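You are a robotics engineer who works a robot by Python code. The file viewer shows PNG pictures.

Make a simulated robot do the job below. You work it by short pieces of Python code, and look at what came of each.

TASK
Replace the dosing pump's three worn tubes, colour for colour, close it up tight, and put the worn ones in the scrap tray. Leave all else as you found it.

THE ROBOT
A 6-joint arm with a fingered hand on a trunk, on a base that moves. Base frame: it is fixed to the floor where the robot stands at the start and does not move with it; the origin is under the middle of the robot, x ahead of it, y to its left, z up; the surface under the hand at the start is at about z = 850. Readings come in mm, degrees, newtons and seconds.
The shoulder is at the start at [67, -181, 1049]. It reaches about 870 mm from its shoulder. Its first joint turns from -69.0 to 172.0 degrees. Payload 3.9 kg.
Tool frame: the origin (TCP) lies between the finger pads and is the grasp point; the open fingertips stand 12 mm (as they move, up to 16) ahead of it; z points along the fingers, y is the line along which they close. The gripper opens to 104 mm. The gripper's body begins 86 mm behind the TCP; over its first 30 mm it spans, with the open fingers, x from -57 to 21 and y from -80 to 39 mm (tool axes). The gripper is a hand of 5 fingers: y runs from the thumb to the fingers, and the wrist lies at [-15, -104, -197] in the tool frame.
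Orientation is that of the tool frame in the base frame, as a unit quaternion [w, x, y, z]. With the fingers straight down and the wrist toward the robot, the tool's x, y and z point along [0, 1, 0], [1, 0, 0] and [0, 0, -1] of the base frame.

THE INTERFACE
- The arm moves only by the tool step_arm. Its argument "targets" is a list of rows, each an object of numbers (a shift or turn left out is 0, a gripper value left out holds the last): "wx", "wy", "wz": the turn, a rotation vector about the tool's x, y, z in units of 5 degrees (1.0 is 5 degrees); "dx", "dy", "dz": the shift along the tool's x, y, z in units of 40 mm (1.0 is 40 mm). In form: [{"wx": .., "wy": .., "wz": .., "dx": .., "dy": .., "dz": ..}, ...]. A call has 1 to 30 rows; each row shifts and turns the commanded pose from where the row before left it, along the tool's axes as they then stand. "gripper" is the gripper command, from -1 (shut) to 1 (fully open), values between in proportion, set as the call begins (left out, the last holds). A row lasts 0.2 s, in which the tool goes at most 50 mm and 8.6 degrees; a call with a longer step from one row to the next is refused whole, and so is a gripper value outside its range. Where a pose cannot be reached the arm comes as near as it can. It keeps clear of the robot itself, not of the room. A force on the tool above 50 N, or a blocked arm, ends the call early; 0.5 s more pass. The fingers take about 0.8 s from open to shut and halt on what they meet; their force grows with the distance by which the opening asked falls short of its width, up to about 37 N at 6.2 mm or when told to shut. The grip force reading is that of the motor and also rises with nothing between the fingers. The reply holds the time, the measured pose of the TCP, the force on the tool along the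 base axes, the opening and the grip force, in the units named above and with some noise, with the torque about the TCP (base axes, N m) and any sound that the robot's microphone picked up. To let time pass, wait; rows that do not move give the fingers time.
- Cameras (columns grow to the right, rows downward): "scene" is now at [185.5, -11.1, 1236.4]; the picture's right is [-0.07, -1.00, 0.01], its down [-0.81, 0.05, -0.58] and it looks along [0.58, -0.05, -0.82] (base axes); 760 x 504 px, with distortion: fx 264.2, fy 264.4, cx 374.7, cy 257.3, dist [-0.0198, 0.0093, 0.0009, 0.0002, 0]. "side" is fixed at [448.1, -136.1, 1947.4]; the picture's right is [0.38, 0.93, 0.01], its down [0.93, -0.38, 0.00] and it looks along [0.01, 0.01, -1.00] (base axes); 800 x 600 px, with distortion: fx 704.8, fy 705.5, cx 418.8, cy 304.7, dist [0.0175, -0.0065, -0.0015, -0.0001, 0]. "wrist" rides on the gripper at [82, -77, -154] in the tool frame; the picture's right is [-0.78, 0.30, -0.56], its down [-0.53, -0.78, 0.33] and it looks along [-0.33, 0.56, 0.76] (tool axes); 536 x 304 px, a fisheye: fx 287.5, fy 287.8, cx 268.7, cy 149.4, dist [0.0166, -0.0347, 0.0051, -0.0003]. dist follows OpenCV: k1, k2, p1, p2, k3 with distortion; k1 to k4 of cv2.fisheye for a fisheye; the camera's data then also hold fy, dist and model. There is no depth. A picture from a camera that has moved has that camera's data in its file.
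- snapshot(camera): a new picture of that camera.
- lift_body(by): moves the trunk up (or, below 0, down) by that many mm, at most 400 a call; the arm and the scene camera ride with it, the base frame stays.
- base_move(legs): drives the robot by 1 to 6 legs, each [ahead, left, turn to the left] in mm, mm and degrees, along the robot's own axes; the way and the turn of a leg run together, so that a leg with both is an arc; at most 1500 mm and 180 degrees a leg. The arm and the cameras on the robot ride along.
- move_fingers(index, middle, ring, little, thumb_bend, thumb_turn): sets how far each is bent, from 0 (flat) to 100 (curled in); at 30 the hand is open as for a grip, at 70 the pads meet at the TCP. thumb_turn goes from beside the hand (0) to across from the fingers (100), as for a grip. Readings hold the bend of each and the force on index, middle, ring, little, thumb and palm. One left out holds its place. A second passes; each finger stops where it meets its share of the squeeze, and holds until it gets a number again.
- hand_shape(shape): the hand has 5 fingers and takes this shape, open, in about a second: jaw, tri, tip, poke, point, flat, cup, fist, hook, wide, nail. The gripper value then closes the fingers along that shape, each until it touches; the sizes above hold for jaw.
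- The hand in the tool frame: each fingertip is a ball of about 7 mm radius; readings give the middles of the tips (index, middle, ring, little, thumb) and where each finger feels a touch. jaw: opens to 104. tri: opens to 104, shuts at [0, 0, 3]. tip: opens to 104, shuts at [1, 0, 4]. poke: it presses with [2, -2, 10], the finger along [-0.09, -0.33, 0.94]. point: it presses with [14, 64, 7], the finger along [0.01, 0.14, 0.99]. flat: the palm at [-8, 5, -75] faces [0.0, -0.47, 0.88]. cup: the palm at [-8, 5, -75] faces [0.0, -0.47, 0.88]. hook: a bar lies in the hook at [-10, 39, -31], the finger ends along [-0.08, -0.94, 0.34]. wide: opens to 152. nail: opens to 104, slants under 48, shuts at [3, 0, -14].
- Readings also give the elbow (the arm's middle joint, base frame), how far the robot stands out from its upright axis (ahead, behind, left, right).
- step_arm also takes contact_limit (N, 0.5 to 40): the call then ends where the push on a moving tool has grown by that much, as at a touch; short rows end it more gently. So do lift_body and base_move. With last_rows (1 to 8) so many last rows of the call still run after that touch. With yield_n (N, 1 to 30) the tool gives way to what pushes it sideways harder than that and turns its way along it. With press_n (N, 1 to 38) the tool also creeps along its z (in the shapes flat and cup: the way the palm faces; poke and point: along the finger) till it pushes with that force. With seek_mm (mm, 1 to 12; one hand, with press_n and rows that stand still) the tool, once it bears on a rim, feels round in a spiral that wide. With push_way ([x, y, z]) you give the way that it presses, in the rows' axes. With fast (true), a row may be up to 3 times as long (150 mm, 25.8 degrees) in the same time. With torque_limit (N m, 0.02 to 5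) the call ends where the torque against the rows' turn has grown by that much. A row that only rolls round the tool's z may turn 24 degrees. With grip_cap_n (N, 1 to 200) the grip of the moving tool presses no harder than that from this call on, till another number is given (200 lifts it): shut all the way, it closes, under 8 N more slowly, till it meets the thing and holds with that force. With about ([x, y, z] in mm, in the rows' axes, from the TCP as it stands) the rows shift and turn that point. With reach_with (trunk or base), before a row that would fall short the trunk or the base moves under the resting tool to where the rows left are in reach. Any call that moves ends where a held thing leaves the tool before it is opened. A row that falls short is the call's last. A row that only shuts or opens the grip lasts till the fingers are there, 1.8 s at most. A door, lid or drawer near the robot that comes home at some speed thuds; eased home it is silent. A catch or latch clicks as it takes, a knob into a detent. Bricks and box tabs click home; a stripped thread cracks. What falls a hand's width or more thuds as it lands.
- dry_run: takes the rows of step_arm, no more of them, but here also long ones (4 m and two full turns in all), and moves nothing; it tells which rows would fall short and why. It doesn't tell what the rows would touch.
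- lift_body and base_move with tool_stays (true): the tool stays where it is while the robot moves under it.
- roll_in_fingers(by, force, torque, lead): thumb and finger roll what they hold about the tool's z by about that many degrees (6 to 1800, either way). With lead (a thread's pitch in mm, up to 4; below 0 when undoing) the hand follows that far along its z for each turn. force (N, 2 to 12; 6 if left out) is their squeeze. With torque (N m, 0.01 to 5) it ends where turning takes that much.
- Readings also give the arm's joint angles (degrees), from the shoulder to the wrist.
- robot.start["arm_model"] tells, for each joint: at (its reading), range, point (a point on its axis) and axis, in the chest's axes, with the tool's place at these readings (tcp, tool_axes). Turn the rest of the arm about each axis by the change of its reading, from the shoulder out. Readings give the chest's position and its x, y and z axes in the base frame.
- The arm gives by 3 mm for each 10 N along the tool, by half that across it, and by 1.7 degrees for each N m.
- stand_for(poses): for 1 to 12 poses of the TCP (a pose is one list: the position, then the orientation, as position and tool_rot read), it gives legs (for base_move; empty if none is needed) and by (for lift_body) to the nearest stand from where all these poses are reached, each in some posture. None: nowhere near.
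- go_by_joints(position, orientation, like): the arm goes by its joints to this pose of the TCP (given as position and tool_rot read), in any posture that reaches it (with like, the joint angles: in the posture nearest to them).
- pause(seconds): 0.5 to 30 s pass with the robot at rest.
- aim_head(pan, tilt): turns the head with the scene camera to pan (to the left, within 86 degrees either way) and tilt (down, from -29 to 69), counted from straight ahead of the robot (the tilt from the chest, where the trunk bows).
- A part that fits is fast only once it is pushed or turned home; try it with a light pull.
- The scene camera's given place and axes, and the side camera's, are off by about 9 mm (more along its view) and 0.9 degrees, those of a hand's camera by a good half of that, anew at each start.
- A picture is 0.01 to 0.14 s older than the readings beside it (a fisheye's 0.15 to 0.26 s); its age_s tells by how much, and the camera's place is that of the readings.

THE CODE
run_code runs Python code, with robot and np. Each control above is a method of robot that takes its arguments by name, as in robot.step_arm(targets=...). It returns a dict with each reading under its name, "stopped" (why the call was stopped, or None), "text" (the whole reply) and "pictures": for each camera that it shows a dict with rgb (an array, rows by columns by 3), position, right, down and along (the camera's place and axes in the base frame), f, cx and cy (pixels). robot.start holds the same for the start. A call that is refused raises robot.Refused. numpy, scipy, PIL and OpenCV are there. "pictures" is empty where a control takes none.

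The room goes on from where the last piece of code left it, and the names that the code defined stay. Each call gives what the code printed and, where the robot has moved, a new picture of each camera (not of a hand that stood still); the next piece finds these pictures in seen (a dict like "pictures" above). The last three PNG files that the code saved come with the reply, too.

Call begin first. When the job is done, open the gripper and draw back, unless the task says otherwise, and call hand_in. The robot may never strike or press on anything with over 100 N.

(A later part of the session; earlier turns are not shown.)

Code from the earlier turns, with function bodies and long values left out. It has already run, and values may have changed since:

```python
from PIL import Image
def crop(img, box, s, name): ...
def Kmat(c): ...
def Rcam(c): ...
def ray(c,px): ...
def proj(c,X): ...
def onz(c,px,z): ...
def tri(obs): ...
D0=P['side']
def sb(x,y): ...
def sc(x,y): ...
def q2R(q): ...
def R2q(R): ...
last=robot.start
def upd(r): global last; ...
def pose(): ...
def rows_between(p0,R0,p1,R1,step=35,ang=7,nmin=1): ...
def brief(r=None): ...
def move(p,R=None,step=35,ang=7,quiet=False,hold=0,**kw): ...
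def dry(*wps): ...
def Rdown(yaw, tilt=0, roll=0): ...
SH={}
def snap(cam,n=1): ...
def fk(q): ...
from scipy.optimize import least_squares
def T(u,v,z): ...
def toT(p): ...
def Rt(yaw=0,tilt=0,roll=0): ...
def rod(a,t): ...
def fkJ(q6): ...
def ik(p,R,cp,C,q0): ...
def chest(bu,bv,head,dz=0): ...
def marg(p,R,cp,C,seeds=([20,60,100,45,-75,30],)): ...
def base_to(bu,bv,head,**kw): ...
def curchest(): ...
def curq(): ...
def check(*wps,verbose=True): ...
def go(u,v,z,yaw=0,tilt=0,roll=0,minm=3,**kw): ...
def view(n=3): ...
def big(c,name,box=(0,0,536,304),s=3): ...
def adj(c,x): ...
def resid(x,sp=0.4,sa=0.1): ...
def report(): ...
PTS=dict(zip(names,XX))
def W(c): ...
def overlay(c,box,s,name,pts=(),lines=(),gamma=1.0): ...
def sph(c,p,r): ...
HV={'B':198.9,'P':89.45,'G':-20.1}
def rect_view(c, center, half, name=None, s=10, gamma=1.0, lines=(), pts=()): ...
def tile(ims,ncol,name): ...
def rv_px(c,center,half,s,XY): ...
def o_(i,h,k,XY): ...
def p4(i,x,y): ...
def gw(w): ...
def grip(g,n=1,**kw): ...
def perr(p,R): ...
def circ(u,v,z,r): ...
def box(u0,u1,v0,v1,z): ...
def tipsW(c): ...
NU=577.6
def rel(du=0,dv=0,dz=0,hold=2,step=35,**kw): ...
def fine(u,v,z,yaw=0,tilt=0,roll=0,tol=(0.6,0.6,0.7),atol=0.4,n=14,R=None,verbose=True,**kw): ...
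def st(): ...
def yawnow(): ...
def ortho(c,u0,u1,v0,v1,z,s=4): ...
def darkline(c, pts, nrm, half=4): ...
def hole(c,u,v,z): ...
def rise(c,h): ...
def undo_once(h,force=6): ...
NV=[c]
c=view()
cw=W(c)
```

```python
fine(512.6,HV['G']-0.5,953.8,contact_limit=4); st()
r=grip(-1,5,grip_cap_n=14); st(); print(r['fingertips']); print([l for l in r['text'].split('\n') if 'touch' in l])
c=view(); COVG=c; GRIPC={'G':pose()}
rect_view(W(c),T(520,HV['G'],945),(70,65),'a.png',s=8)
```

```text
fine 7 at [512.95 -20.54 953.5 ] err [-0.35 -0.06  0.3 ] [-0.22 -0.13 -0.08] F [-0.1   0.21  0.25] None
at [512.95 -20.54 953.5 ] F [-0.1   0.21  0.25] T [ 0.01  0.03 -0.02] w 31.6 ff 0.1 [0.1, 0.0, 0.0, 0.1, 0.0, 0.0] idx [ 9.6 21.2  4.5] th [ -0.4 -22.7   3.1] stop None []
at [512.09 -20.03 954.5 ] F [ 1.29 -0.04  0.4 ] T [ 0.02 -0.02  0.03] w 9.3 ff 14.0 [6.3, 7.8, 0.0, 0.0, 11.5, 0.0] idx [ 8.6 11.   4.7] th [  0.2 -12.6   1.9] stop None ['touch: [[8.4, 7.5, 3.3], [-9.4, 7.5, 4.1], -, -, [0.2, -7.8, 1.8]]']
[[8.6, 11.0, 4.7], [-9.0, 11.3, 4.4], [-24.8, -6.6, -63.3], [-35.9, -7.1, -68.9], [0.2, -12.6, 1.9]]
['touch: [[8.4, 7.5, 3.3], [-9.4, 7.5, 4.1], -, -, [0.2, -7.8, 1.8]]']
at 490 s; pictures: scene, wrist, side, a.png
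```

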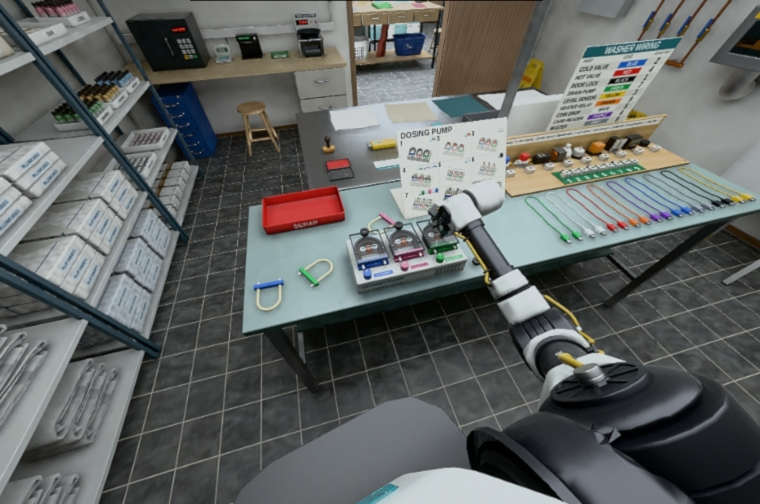

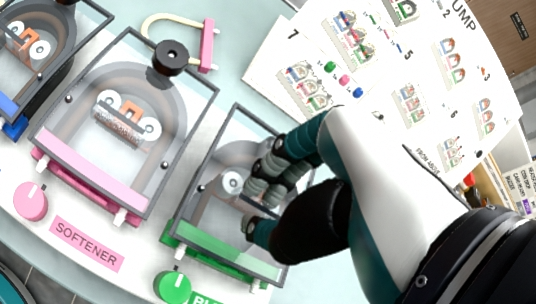

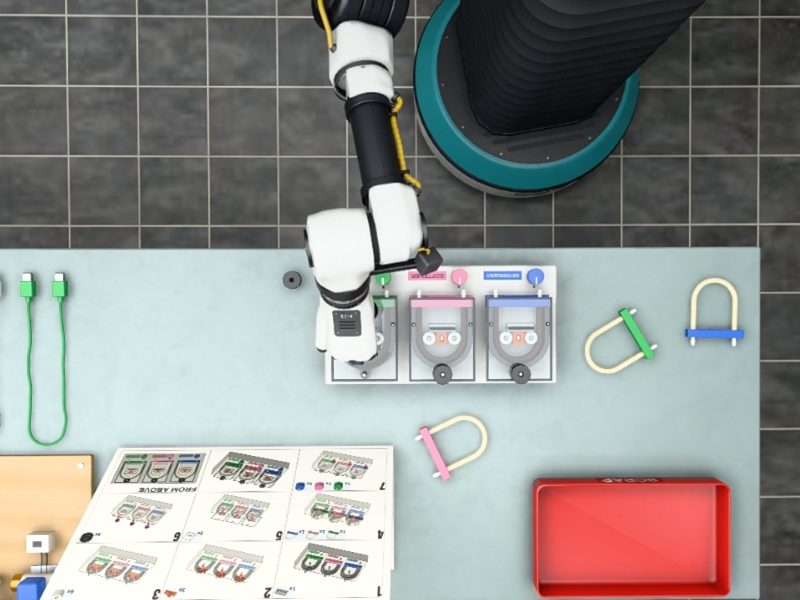

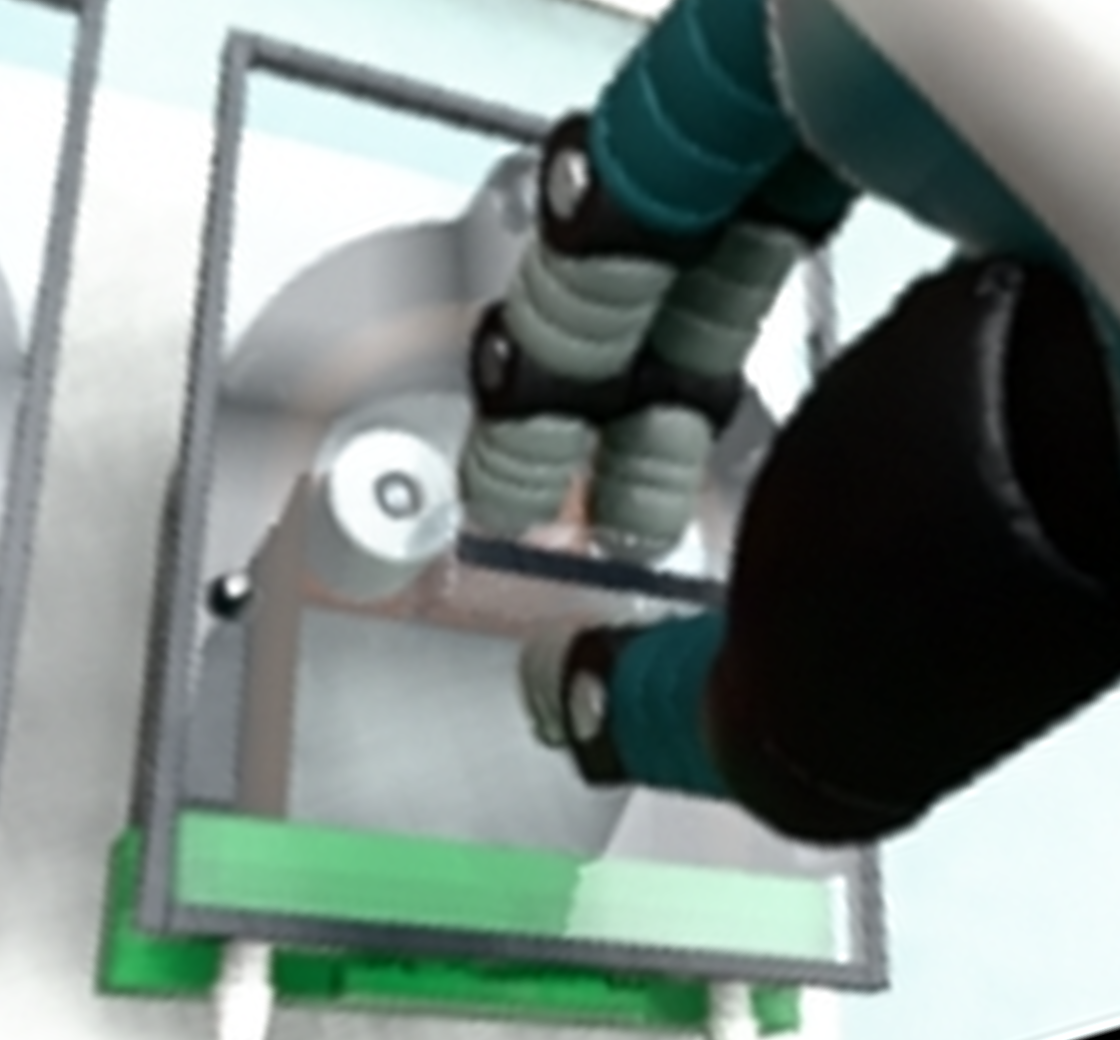

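```python
for d in (4,4,6,8):
    r=rel(0,0,d,step=2,contact_limit=6); st()
    if r['stopped']: break
if not r['stopped']: r=rel(0,0,20,step=5,contact_limit=6); st()
c=view(); COVG2=c
a=np.array(Image.fromarray(COVG['rgb']).crop((140,80,340,304)).resize((700,784),Image.LANCZOS)); b=np.array(Image.fromarray(c['rgb']).crop((140,80,340,304)).resize((700,784),Image.LANCZOS))
tile([a,b],2,'a.png')
```

```text
at [512.22 -20.08 956.7 ] F [ 3.43  0.19 -1.46] T [-0.01 -0.06  0.06] w 9.3 ff 13.9 [6.6, 8.1, 0.0, 0.0, 11.2, 0.0] idx [ 8.6 11.   4.7] th [ -0.2 -13.    1.3] stop None ['touch: [[7.9, 7.0, 3.5], [-9.3, 7.1, 4.0], -, -, [0.0, -7.4, 2.3]]']
at [513.62 -21.13 961.9 ] F [ 1.22  0.54 -0.6 ] T [-0.02  0.02  0.02] w 9.7 ff 14.1 [6.3, 7.7, 0.1, 0.0, 12.1, 0.1] idx [ 8.6 11.   4.7] th [ -0.8 -12.6   1.7] stop None ['touch: [[7.9, 5.2, 3.4], [-8.8, 5.2, 4.2], -, -, [-0.8, -7.7, 3.1]]']
at [512.44 -19.56 967.6 ] F [ 4.86  0.76 -1.89] T [0.02 0.01 0.01] w 9.7 ff 14.0 [7.2, 8.3, 0.0, 0.0, 10.7, 0.1] idx [ 7.8 11.8  3.6] th [ -0.9 -12.1   1.8] stop None ['touch: [[8.0, 7.1, 4.0], [-9.1, 7.2, 3.7], -, -, [-1.2, -7.4, 2.8]]']
at [511.34 -22.7  975.5 ] F [-0.15  0.24 -0.36] T [-0.02  0.02 -0.04] w 8.7 ff 13.3 [5.4, 7.5, 0.1, 0.0, 12.9, 0.0] idx [ 8.4 11.   4.3] th [ -0.8 -13.7   3.5] stop None ['touch: [[7.5, 5.4, 4.1], [-8.3, 6.0, 3.1], -, -, [0.6, -8.0, 2.0]]']
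at [511.55 -18.95 996.9 ] F [ 0.28 -0.42 -0.49] T [0.01 0.01 0.03] w 8.7 ff 14.3 [5.4, 7.5, 0.0, 0.0, 12.9, 0.0] idx [ 8.4 11.   4.3] th [ -0.8 -13.7   3.5] stop None ['touch: [[7.7, 5.3, 4.2], [-8.5, 6.8, 4.2], -, -, [0.2, -7.9, 3.3]]']
at 497 s; pictures: scene, wrist, side, a.png
```

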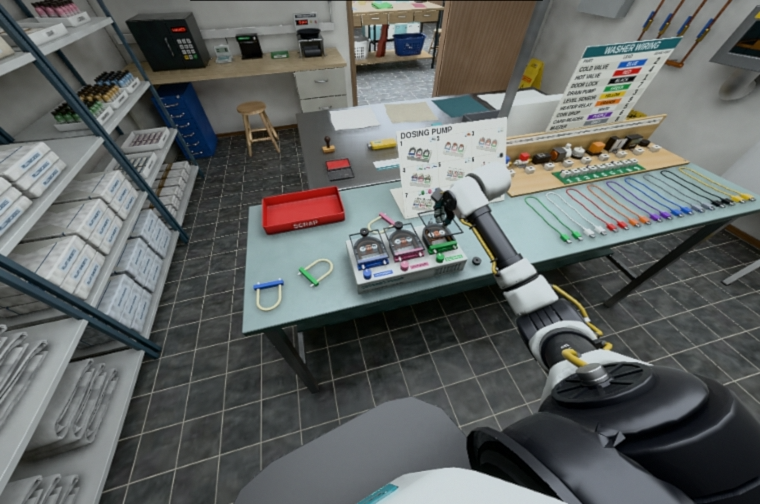

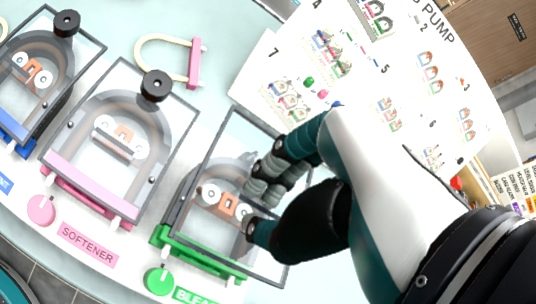

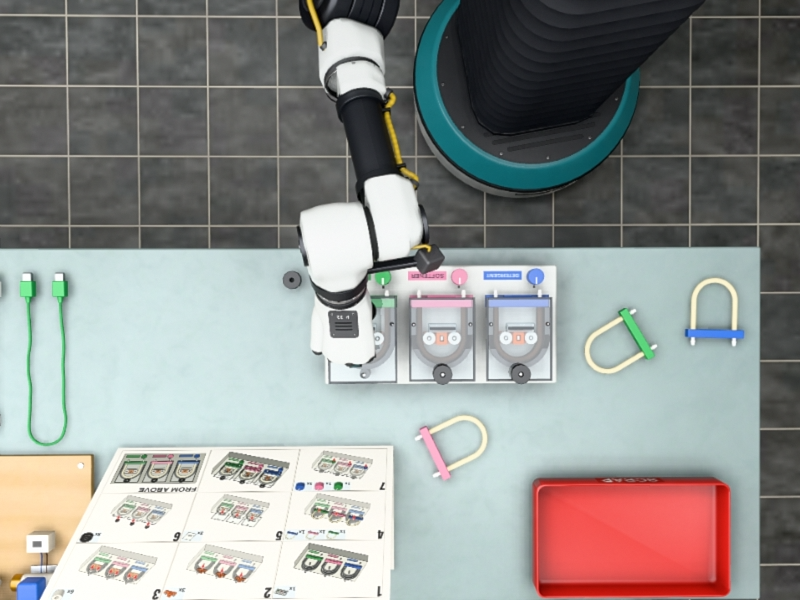

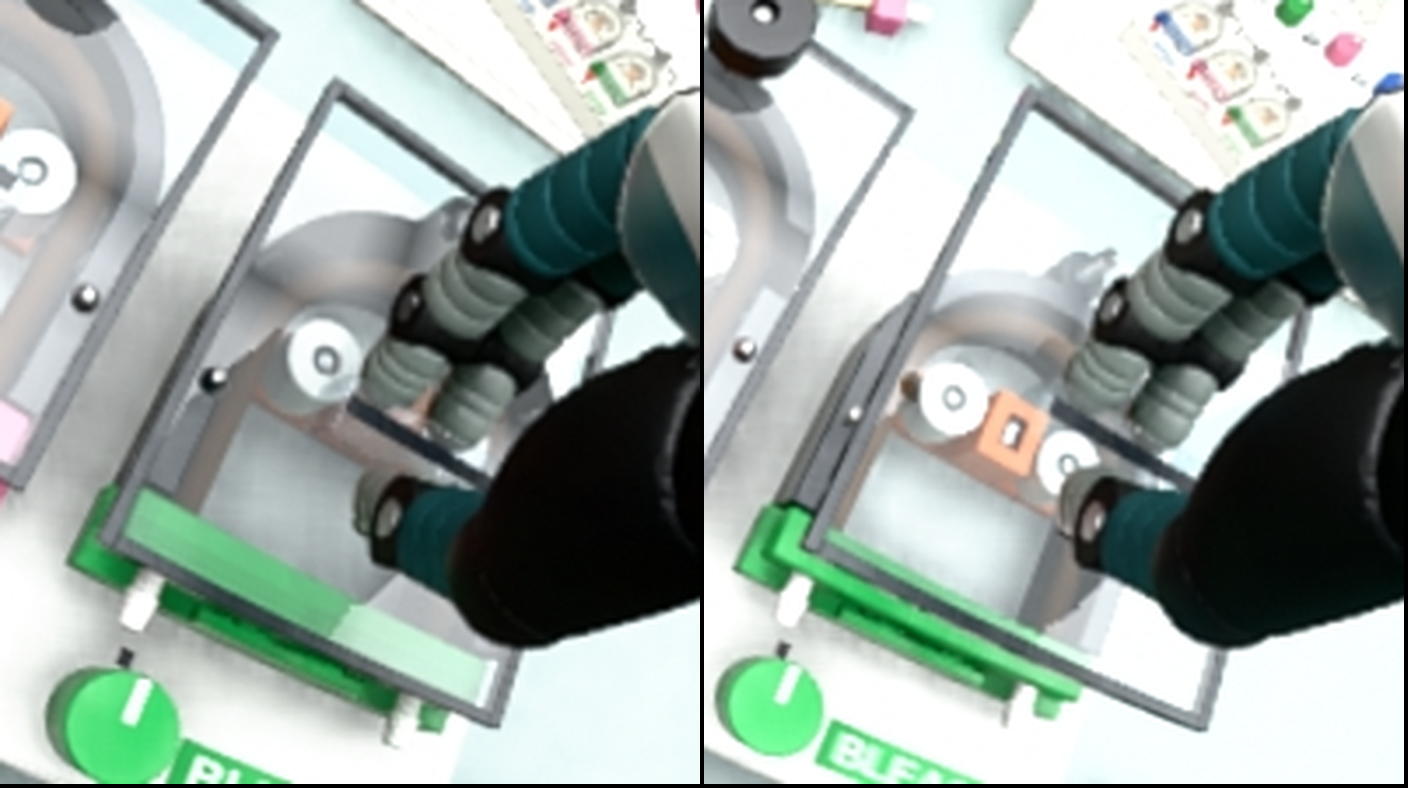

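```python
go(545,-148,995,0,quiet=True,step=20)
go(545,-148,900,0,quiet=True,step=20)
fine(545,-148,882,tol=(1,1,1.5),n=4)
r=rel(0,0,-20,step=2,contact_limit=3); st()
for i in range(4):
    if toT(last['mean force'])[2]>2: break
    rel(0,0,-1); st()
c=view(); COVG3=c; PARKC={'G':pose()}
grip(gw(30),2); st()
c=view(); COVG4=c
rel(0,0,40,step=10)
tile([np.array(Image.fromarray(x['rgb']).crop((140,80,340,304)).resize((700,784),Image.LANCZOS)) for x in (COVG3,COVG4)],2,'a.png')
```

```text
fine 2 at [ 544.3  -147.54  881.2 ] err [ 0.7  -0.46  0.8 ] [-0.19 -0.28  0.17] F [ 0.19 -0.04 -0.57] None
at [ 543.96 -148.55  868.3 ] F [ 0.39  0.37 -0.2 ] T [ 0.02 -0.    0.01] w 10.5 ff 14.0 [5.6, 7.8, 0.0, 0.0, 13.0, 0.1] idx [ 8.9 10.4  2.3] th [ -0.5 -13.9   3.6] stop stopped in row 10: the force on the tool changed by as much as was asked; the commanded pose now lies on the row's line, as far along as the tool got ['touch: [[9.2, 5.4, 3.8], [-9.8, 4.8, 2.8], -, -, [-0.5, -9.1, 2.9]]']
Traceback (most recent call last):
  File "code39", line 7, in <module>
    if toT(last['mean force'])[2]>2: break
           ~~~~^^^^^^^^^^^^^^
KeyError: 'mean force'
at 505 s; pictures: scene, wrist, side
```

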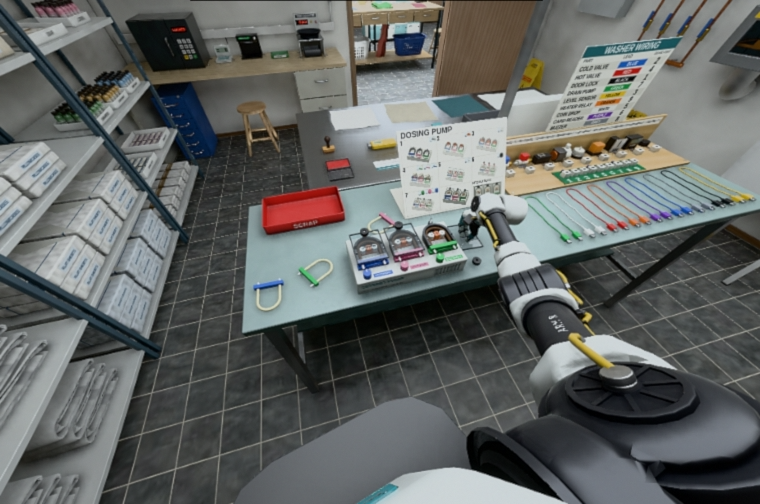

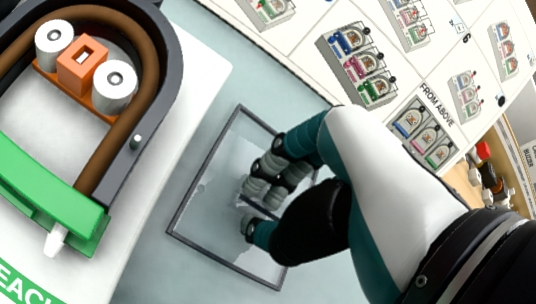

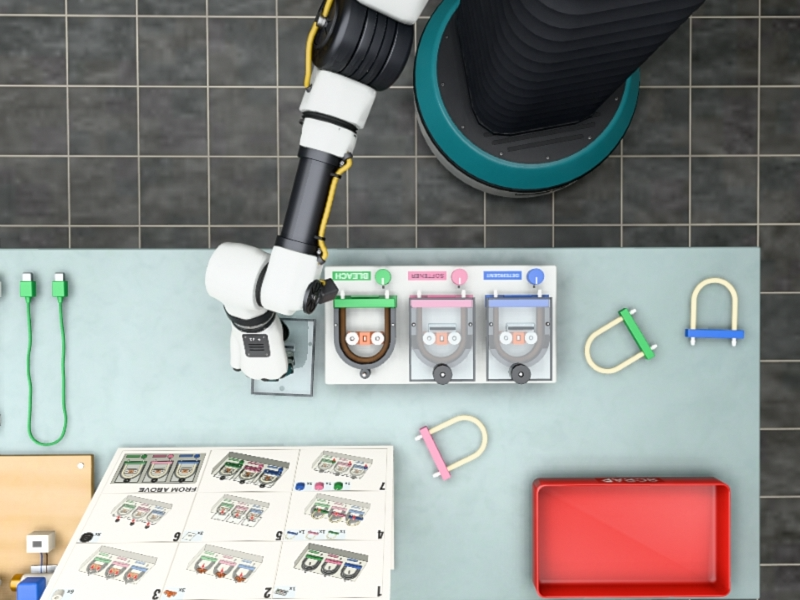

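```python
def F(): return toT(last.get('mean force',last['force']))
rel(0,0,-0.7); st()
c=view(); COVG3=c; PARKC={'G':pose()}
grip(gw(30),2); st()
c=view(); COVG4=c
rel(0,0,40,step=10)
go(530,-120,990,quiet=True); OV=[view()]
go(490,-50,985,quiet=True); OV.append(view())
tile([rect_view(W(c),T(520,HV['G'],930),(55,70),s=7,gamma=0.8) for c in OV],2,'a.png')
```

```text
at [ 543.96 -148.55  868.3 ] F [-0.24  0.36  0.74] T [-0.01  0.03 -0.01] w 10.5 ff 14.3 [5.6, 7.8, 0.1, 0.0, 13.0, 0.0] idx [ 8.9 10.4  2.3] th [ -0.5 -13.9   3.6] stop None ['touch: [[8.9, 6.5, 3.0], [-9.5, 4.9, 3.2], -, -, [-0.2, -8.8, 2.5]]']
at [ 543.64 -148.57  865.7 ] F [ 0.08 -0.18  0.45] T [ 0.01  0.01 -0.03] w 31.0 ff 0.1 [0.0, 0.1, 0.0, 0.0, 0.1, 0.0] idx [ 9.4 22.2  4. ] th [ -0.1 -23.3   2.9] stop None []
at 514 s; pictures: scene, wrist, side, a.png
```

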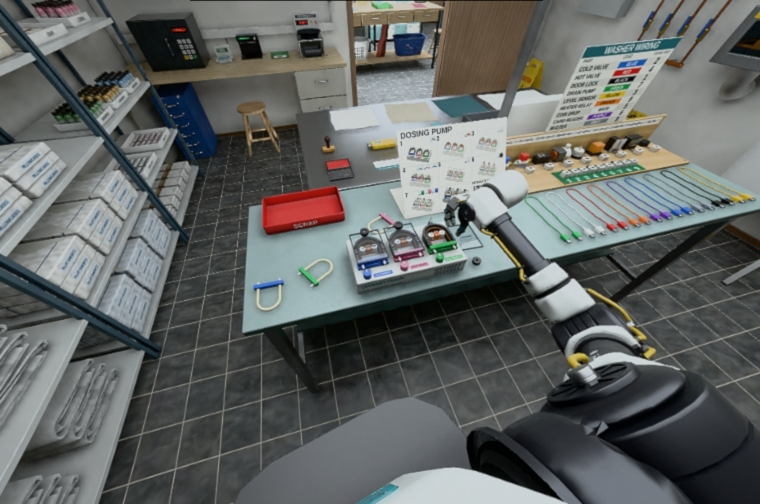

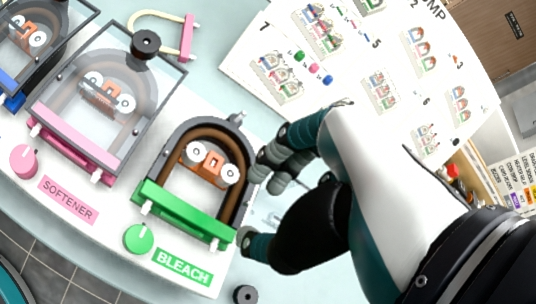

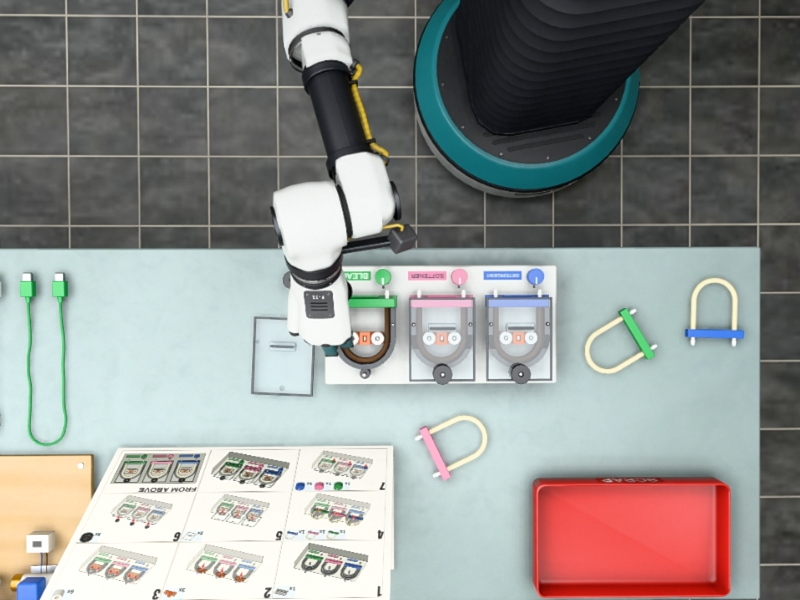

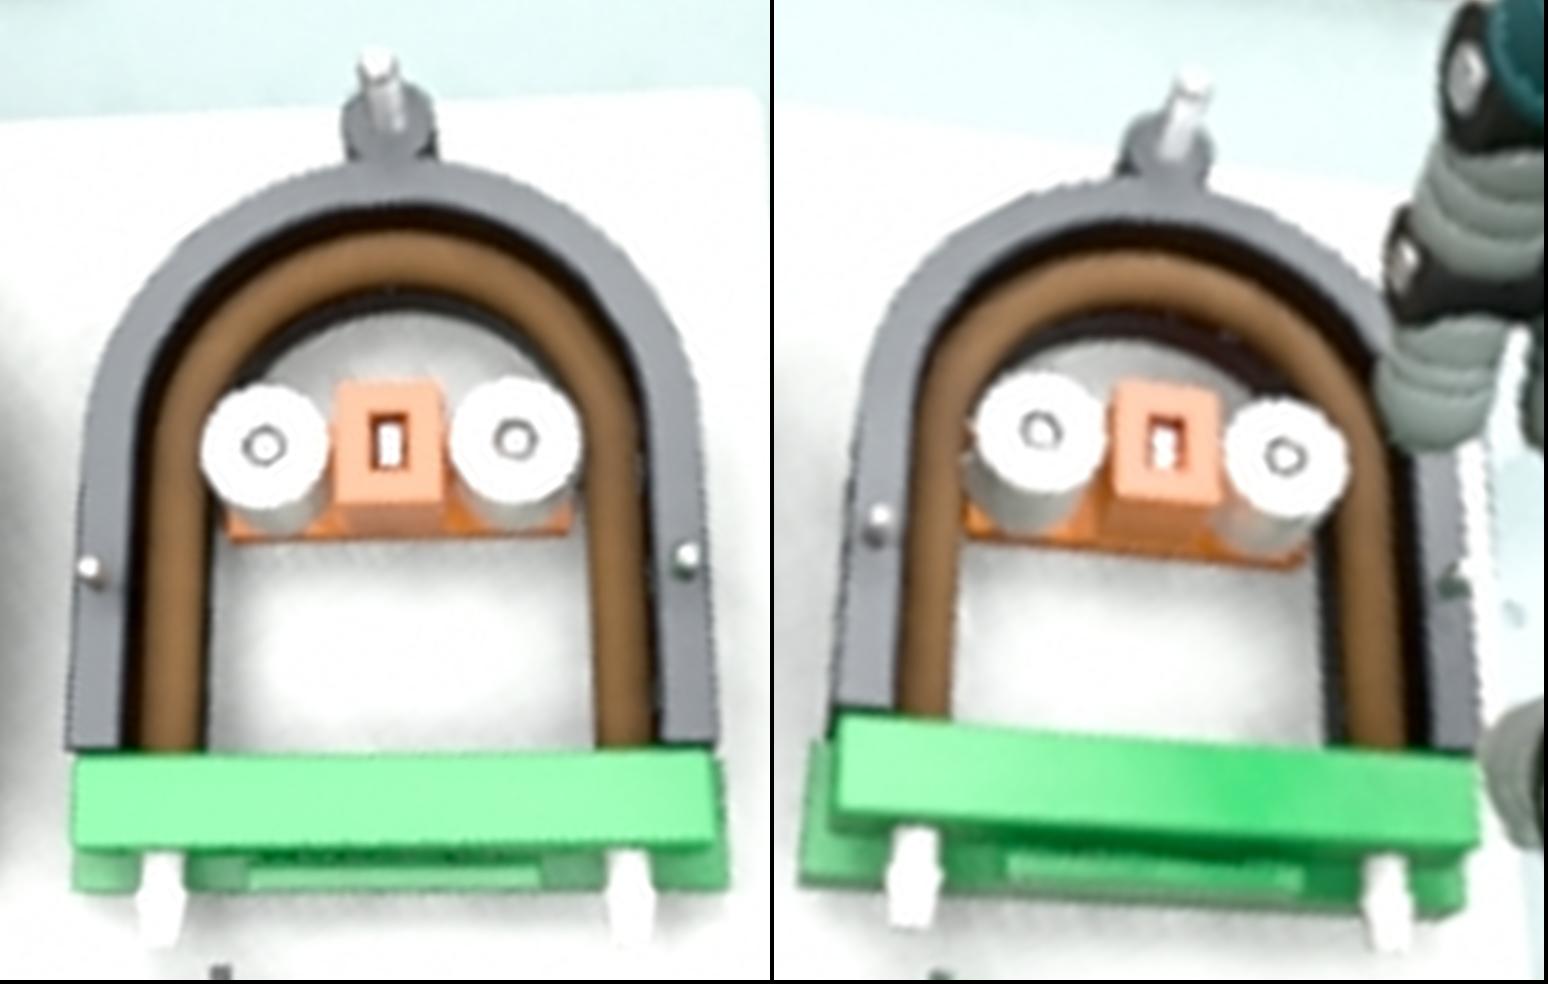

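```python
def o2(a,b):
    ctr=T(520,HV['G'],930)
    return [(W(OV[0]),rv_px(W(OV[0]),ctr,(55,70),7,a)),(W(OV[1]),rv_px(W(OV[1]),ctr,(55,70),7,(b[0]-774,b[1])))]
for nm,(a,b) in {'bar BL':((78,757),(842,714)),'bar BR':((712,751),(1472,761)),'bar FR':((717,841),(1482,848)),'bar FL':((73,847),(838,806)),
 'lip FL':((248,887),(1007,871)),'lip FR':((540,884),(1301,891)),'wallend L out':((66,748),(832,703)),'stud':((377,62),(1195,80)),'pinL':((88,568),(879,518)),
 'rollL':((264,445),(1041,430)),'rollR':((516,440),(1286,455)),'plinth FL':((71,889),(800,868))}.items():
    X,e=tri(o2(a,b)); print(nm,toT(X)-[0,HV['G'],0],e)
def uvz(c,ctr,half,s,XY,z): return toT(onz(c,rv_px(c,ctr,half,s,XY),z))
c=W(OV[0]);ctr=T(520,HV['G'],930)
for nm,XY,z in [('barBL',(78,757),935),('barBR',(712,751),935),('barFR',(717,841),935),('barFL',(73,847),935),('wallL in',(123,740),935.5),('wallR in',(663,740),935.5),('wallend',(95,749),935.5),('wall apex in',(388,204),935.5),
   ('tube apex out',(395,228),926),('tube apex in',(395,288),926),('tubeL out',(142,700),926),('tubeL in',(198,700),926),('tubeR in',(594,700),926),('tubeR out',(649,700),926),('lip back',(400,868),923),('lip front',(400,886),923),('rollL out',(201,447),932.4),('rollR out',(581,440),932.4)]:
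    print(nm,uvz(c,ctr,(55,70),7,XY,z)-[0,HV['G'],0])
```

```text
bar BL [482.28  41.97 932.74] [0.2, 0.2]
bar BR [482.08 -43.59 932.48] [0.2, 0.2]
bar FR [470.11 -43.63 933.07] [0.1, 0.1]
bar FL [470.06  41.61 933.92] [0.1, 0.1]
lip FL [465.16  19.16 925.84] [0.0, 0.0]
lip FR [465.18 -20.68 924.65] [0.2, 0.2]
wallend L out [483.34  43.4  933.76] [0.1, 0.1]
stud [576.77  -0.64 950.96] [0.2, 0.2]
pinL [506.71  39.72 940.5 ] [0.0, 0.0]
rollL [526.94  17.45 931.21] [0.1, 0.1]
rollR [526.61 -18.7  931.77] [0.3, 0.3]
plinth FL [465.33  45.25 920.71] [0.0, 0.0]
barBL [481.83  41.25 935.  ]
barBR [481.59 -43.4  935.  ]
barFR [470.04 -43.37 935.  ]
barFL [469.9   41.26 935.  ]
wallL in [483.97  35.03 935.5 ]
wallR in [483.04 -37.09 935.5 ]
wallend [482.81  38.82 935.5 ]
wall apex in [562.31  -0.93 935.5 ]
tube apex out [563.05  -1.18 926.  ]
tube apex in [553.09  -1.16 926.  ]
tubeL out [491.02  34.95 926.  ]
tubeL in [490.9  26.9 926. ]
tubeR in [490.06 -28.67 926.  ]
tubeR out [489.95 -36.21 926.  ]
lip back [467.73  -1.45 923.  ]
lip front [465.32  -1.44 923.  ]
rollL out [526.46  26.38 932.4 ]
rollR out [525.89 -27.97 932.4 ]
at 514 s; pictures: none, as the robot has not moved
```

```python
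def touches(): print([l for l in last['text'].split('\n') if l.startswith('touch')], np.array(last['fingertips'])[[0,1,4]].tolist())
grip(gw(24))
go(477,HV['G']-0.6,960,quiet=True)
fine(477,HV['G']-0.6,948,tol=(0.8,0.8,1.5))
fine(477,HV['G']-0.6,934.8,contact_limit=3,tol=(0.6,0.8,0.5)); st()
r=grip(-1,5,grip_cap_n=8); st(); touches()
c=view(); TG0=c; cw=W(c)
rect_view(cw,T(480,HV['G'],930),(55,45),'a.png',s=10,gamma=0.8)
```

```text
fine 4 at [477.65 -20.46 948.8 ] err [-0.65 -0.24 -0.8 ] [ 0.03 -0.16 -0.08] F [-0.47  0.15  0.01] None
fine 8 at [477.04 -21.35 934.4 ] err [-0.04  0.65  0.4 ] [-0.16 -0.44  0.27] F [-0.07 -0.32 -0.35] None
at [477.04 -21.35 934.4 ] F [-0.07 -0.32 -0.35] T [-0.02 -0.03 -0.01] w 22.9 ff 0.1 [0.0, 0.0, 0.0, 0.1, 0.1, 0.0] idx [ 8.1 18.6  4. ] th [  0.3 -20.2   2.5] stop None []
at [476.77 -20.17 935.2 ] F [ 0.61 -0.    1.12] T [ 0.    0.   -0.03] w 7.9 ff 7.9 [5.0, 2.9, 0.1, 0.0, 7.5, 0.1] idx [8.8 9.9 4.5] th [  0.5 -12.7   3. ] stop None ['touch: [[8.5, 5.4, 5.1], [-9.5, 6.3, 4.2], -, -, [0.7, -7.9, 4.0]]']
['touch: [[8.5, 5.4, 5.1], [-9.5, 6.3, 4.2], -, -, [0.7, -7.9, 4.0]]'] [[8.8, 9.9, 4.5], [-8.5, 10.8, 3.1], [0.5, -12.7, 3.0]]
at 528 s; pictures: scene, wrist, side, a.png
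```

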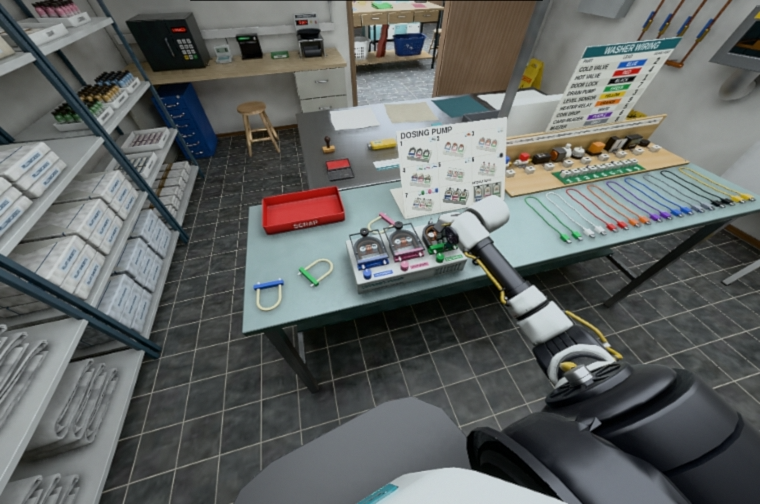

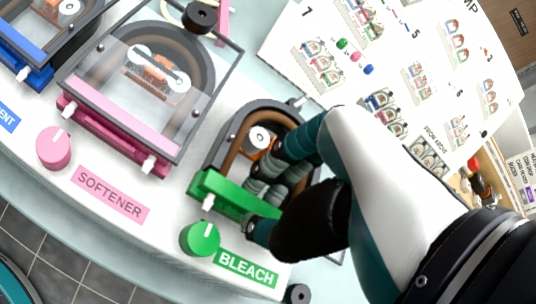

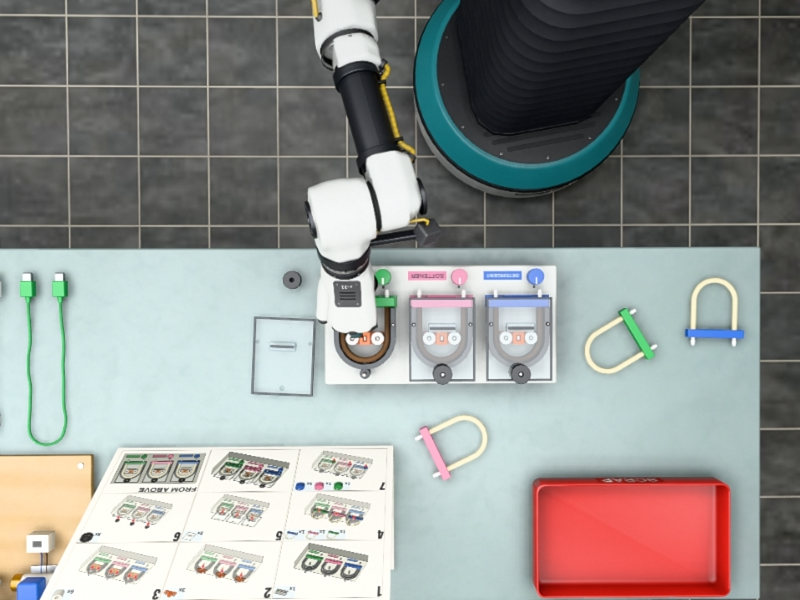

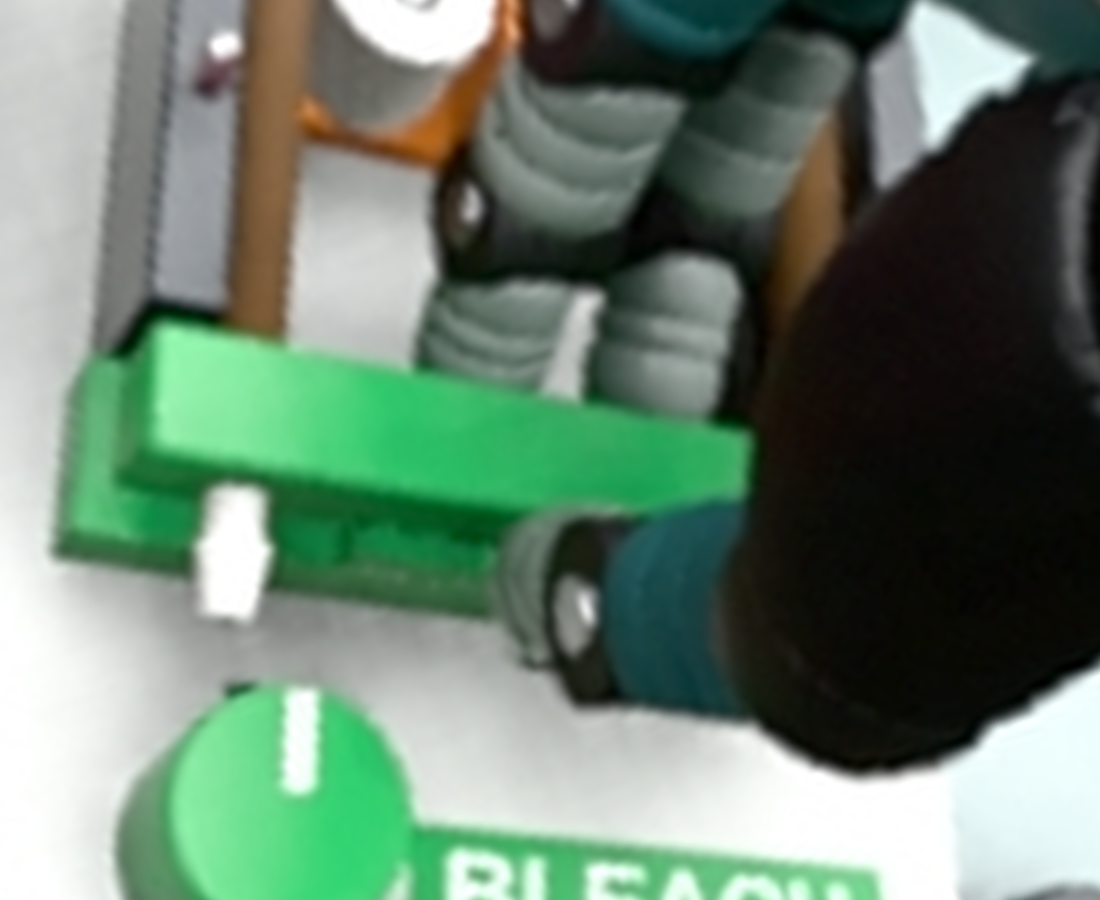

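```python
r=grip(-1,3,grip_cap_n=14); st()
for d in (3,4,6,8):
    r=rel(0,0,d,step=2,contact_limit=6); st()
    if r['stopped']: break
if not r['stopped']: r=rel(0,0,20,step=5,contact_limit=6); st()
c=view(); TG1=c
def wc(c,box=(140,80,340,304),s=3.5): return np.array(Image.fromarray(c['rgb']).crop(box).resize((int((box[2]-box[0])*s),int((box[3]-box[1])*s)),Image.LANCZOS))
tile([wc(TG0),wc(TG1)],2,'a.png')
```

```text
at [476.68 -20.2  935.1 ] F [ 1.13 -0.42  1.91] T [ 0.03  0.   -0.02] w 6.7 ff 13.9 [8.6, 5.7, 0.1, 0.1, 13.2, 0.0] idx [ 9.  10.2  4.8] th [ -0.1 -12.3   2.7] stop None ['touch: [[8.7, 6.5, 3.9], [-9.1, 5.7, 3.7], -, -, [-0.2, -7.7, 3.6]]']
at [476.87 -20.67 936.3 ] F [ 0.94  0.13 -0.5 ] T [ 0.02 -0.02 -0.01] w 6.7 ff 14.3 [8.1, 5.7, 0.0, 0.0, 12.9, 0.0] idx [ 9.  10.2  4.8] th [ -0.1 -12.3   2.7] stop None ['touch: [[8.6, 4.8, 4.3], [-8.7, 5.5, 4.2], -, -, [0.1, -7.7, 3.1]]']
at [476.97 -19.87 942.2 ] F [-0.02 -0.41 -0.32] T [-0.02 -0.01 -0.04] w 6.5 ff 13.6 [8.1, 5.6, 0.0, 0.0, 13.9, 0.1] idx [ 9.9 10.2  3.4] th [ -0.1 -12.3   2.7] stop None ['touch: [[8.8, 4.7, 4.0], [-8.8, 5.2, 4.0], -, -, [0.1, -7.1, 2.7]]']
at [476.42 -21.17 947.5 ] F [ 0.15 -0.12 -0.28] T [ 0.    0.02 -0.01] w 6.5 ff 14.2 [8.1, 5.9, 0.1, 0.0, 13.8, 0.0] idx [9.4 9.5 4.3] th [ -0.1 -12.3   2.7] stop None ['touch: [[9.3, 5.2, 3.7], [-9.4, 6.7, 3.3], -, -, [0.2, -7.1, 3.3]]']
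at [476.96 -20.63 956.4 ] F [ 0.03 -0.05 -0.36] T [ 0.01  0.02 -0.01] w 6.2 ff 13.7 [7.7, 5.8, 0.0, 0.0, 13.6, 0.0] idx [9.4 9.5 4.3] th [ -0.1 -12.3   2.7] stop None ['touch: [[8.7, 5.2, 4.2], [-8.8, 6.9, 3.8], -, -, [0.0, -6.6, 3.7]]']
at [477.07 -21.99 976.  ] F [-0.08  0.13 -0.02] T [-0.    0.01 -0.02] w 5.9 ff 14.0 [8.1, 5.3, 0.0, 0.0, 13.3, 0.0] idx [9.4 9.5 4.3] th [ -0.1 -12.3   2.7] stop None ['touch: [[8.9, 5.7, 4.7], [-8.0, 6.3, 3.7], -, -, [-0.7, -6.9, 3.4]]']
at 536 s; pictures: scene, wrist, side, a.png
```

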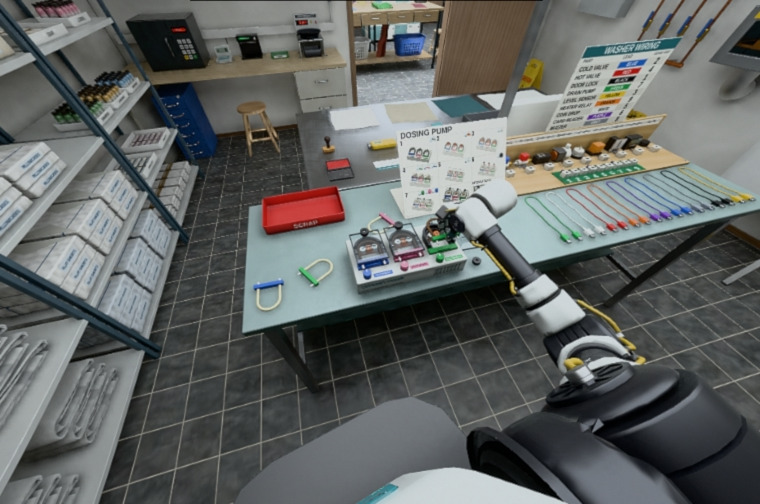

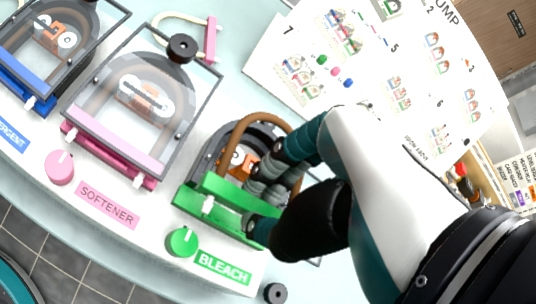

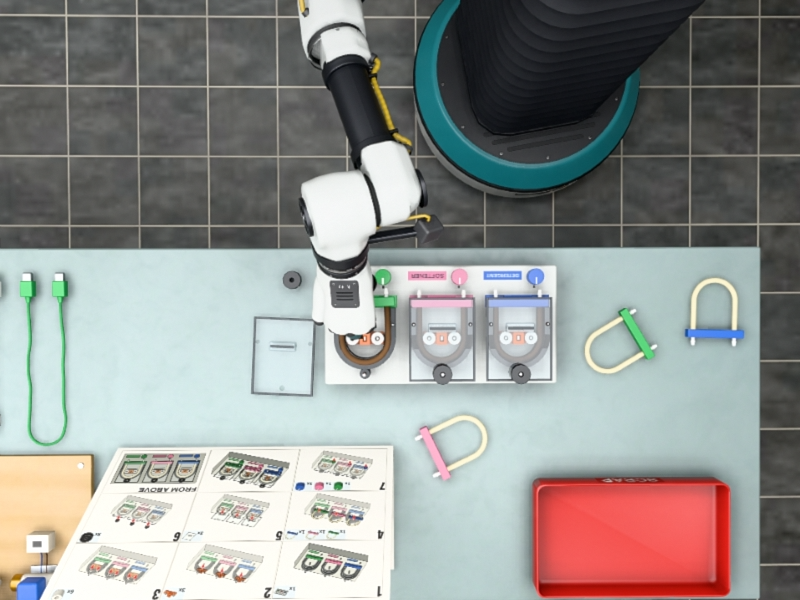

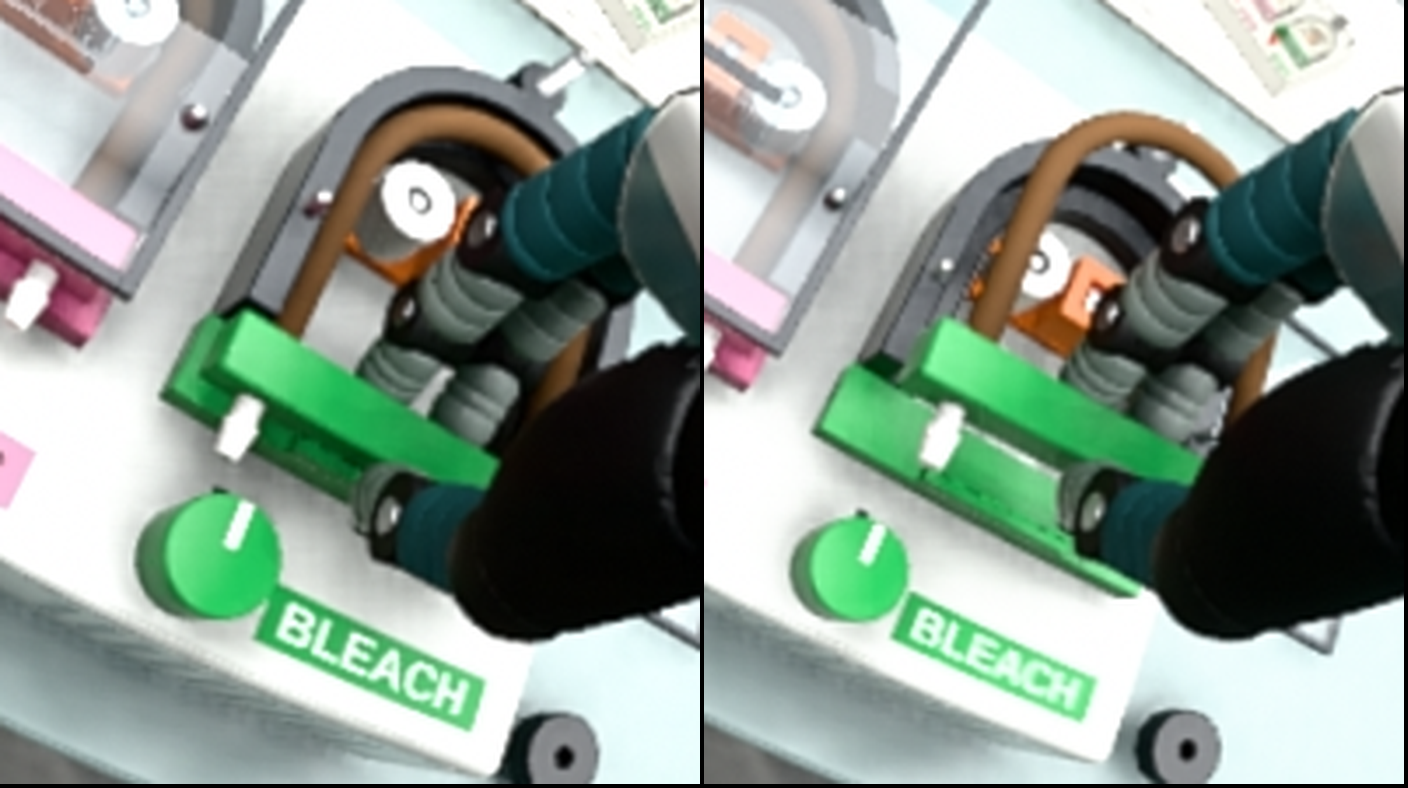

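```python
go(480,0,1050,quiet=True,step=20); st()
# correct the side camera with the points known from the wrist views
ref=[('nutB',sb(1054,621)),('nutP',sb(663,623)),('nutG',sb(270,625)),('knobB',sb(1131,132)),('knobP',sb(749,133)),('knobG',sb(364,133)),('pinB_L',sb(1189,370)),('pinG_R',sb(129,374)),('covB_BL',sb(1206,651))]
XR=[PTS[n] for n,_ in ref]+[T(698.4,17.6,853)]; PR=[p for _,p in ref]+[(393,446)]
s=least_squares(lambda x:np.r_[((proj(adj(D0,x),XR)-PR)/0.5).ravel(),x/np.array([5,5,8,.5,.5,.5])],np.zeros(6)); DS=s.x; print(DS,np.abs(s.fun).max())
SD=adj(D0,DS)
def sd(px,z): return toT(onz(SD,px,z))
crop(SH['d0']['rgb'],(400,260,780,600),4,'a.png')
for nm,ob in {'g a':[p4(4,182,357),p4(5,699,91)],'g b':[p4(4,140,627),p4(5,526,158)],'g apex':[p4(4,420,520),p4(5,738,285)],'tray near right top':[p4(4,925,228),p4(7,484,330),p4(3,690,60)],'tray far right top':[p4(4,1070,42),p4(7,597,267)],
 'p a':[p4(2,729,150),p4(3,949,327),p4(6,1277,207),p4(9,723,297)],'p b':[p4(2,704,340),p4(3,955,532),p4(6,1175,394),p4(9,775,500)]}.items():
    X,e=tri(ob); print(nm,toT(X),e)
print([sd(p,900) for p in [(533,478),(730,482),(730,598),(533,598)]])
```

```text
at [ 478.97   -0.51 1050.7 ] F [ 0.22 -0.02 -0.4 ] T [ 0.   -0.01 -0.01] w 5.8 ff 13.8 [8.7, 4.7, 0.0, 0.0, 13.4, 0.0] idx [ 9.3 10.3  3.5] th [  0.6 -11.8   3.3] stop None ['touch: [[8.8, 5.4, 3.4], [-8.3, 6.6, 4.0], -, -, [0.2, -7.3, 2.6]]']
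[ 2.2   3.95 12.21 -0.52 -0.03  0.16] 1.526689160025867
g a [562.41 411.28 864.92] [0.3, 0.3]
g b [490.29 367.99 866.93] [1.6, 1.6]
g apex [566.65 318.26 861.83] [0.1, 0.1]
tray near right top [754.84 238.1  889.89] [0.3, 1.3, 1.0]
tray far right top [915.95 234.59 891.31] [1.6, 1.6]
p a [747.93 101.44 860.85] [0.4, 0.4, 1.0, 0.8]
p b [668.55  63.23 862.97] [1.0, 1.2, 2.0, 0.9]
[array([737.34, 225.5 , 900.  ]), array([745.03, 516.7 , 900.  ]), array([916.68, 516.38, 900.  ]), array([914.57, 224.91, 900.  ])]
at 537 s; pictures: scene, wrist, side, a.png
```

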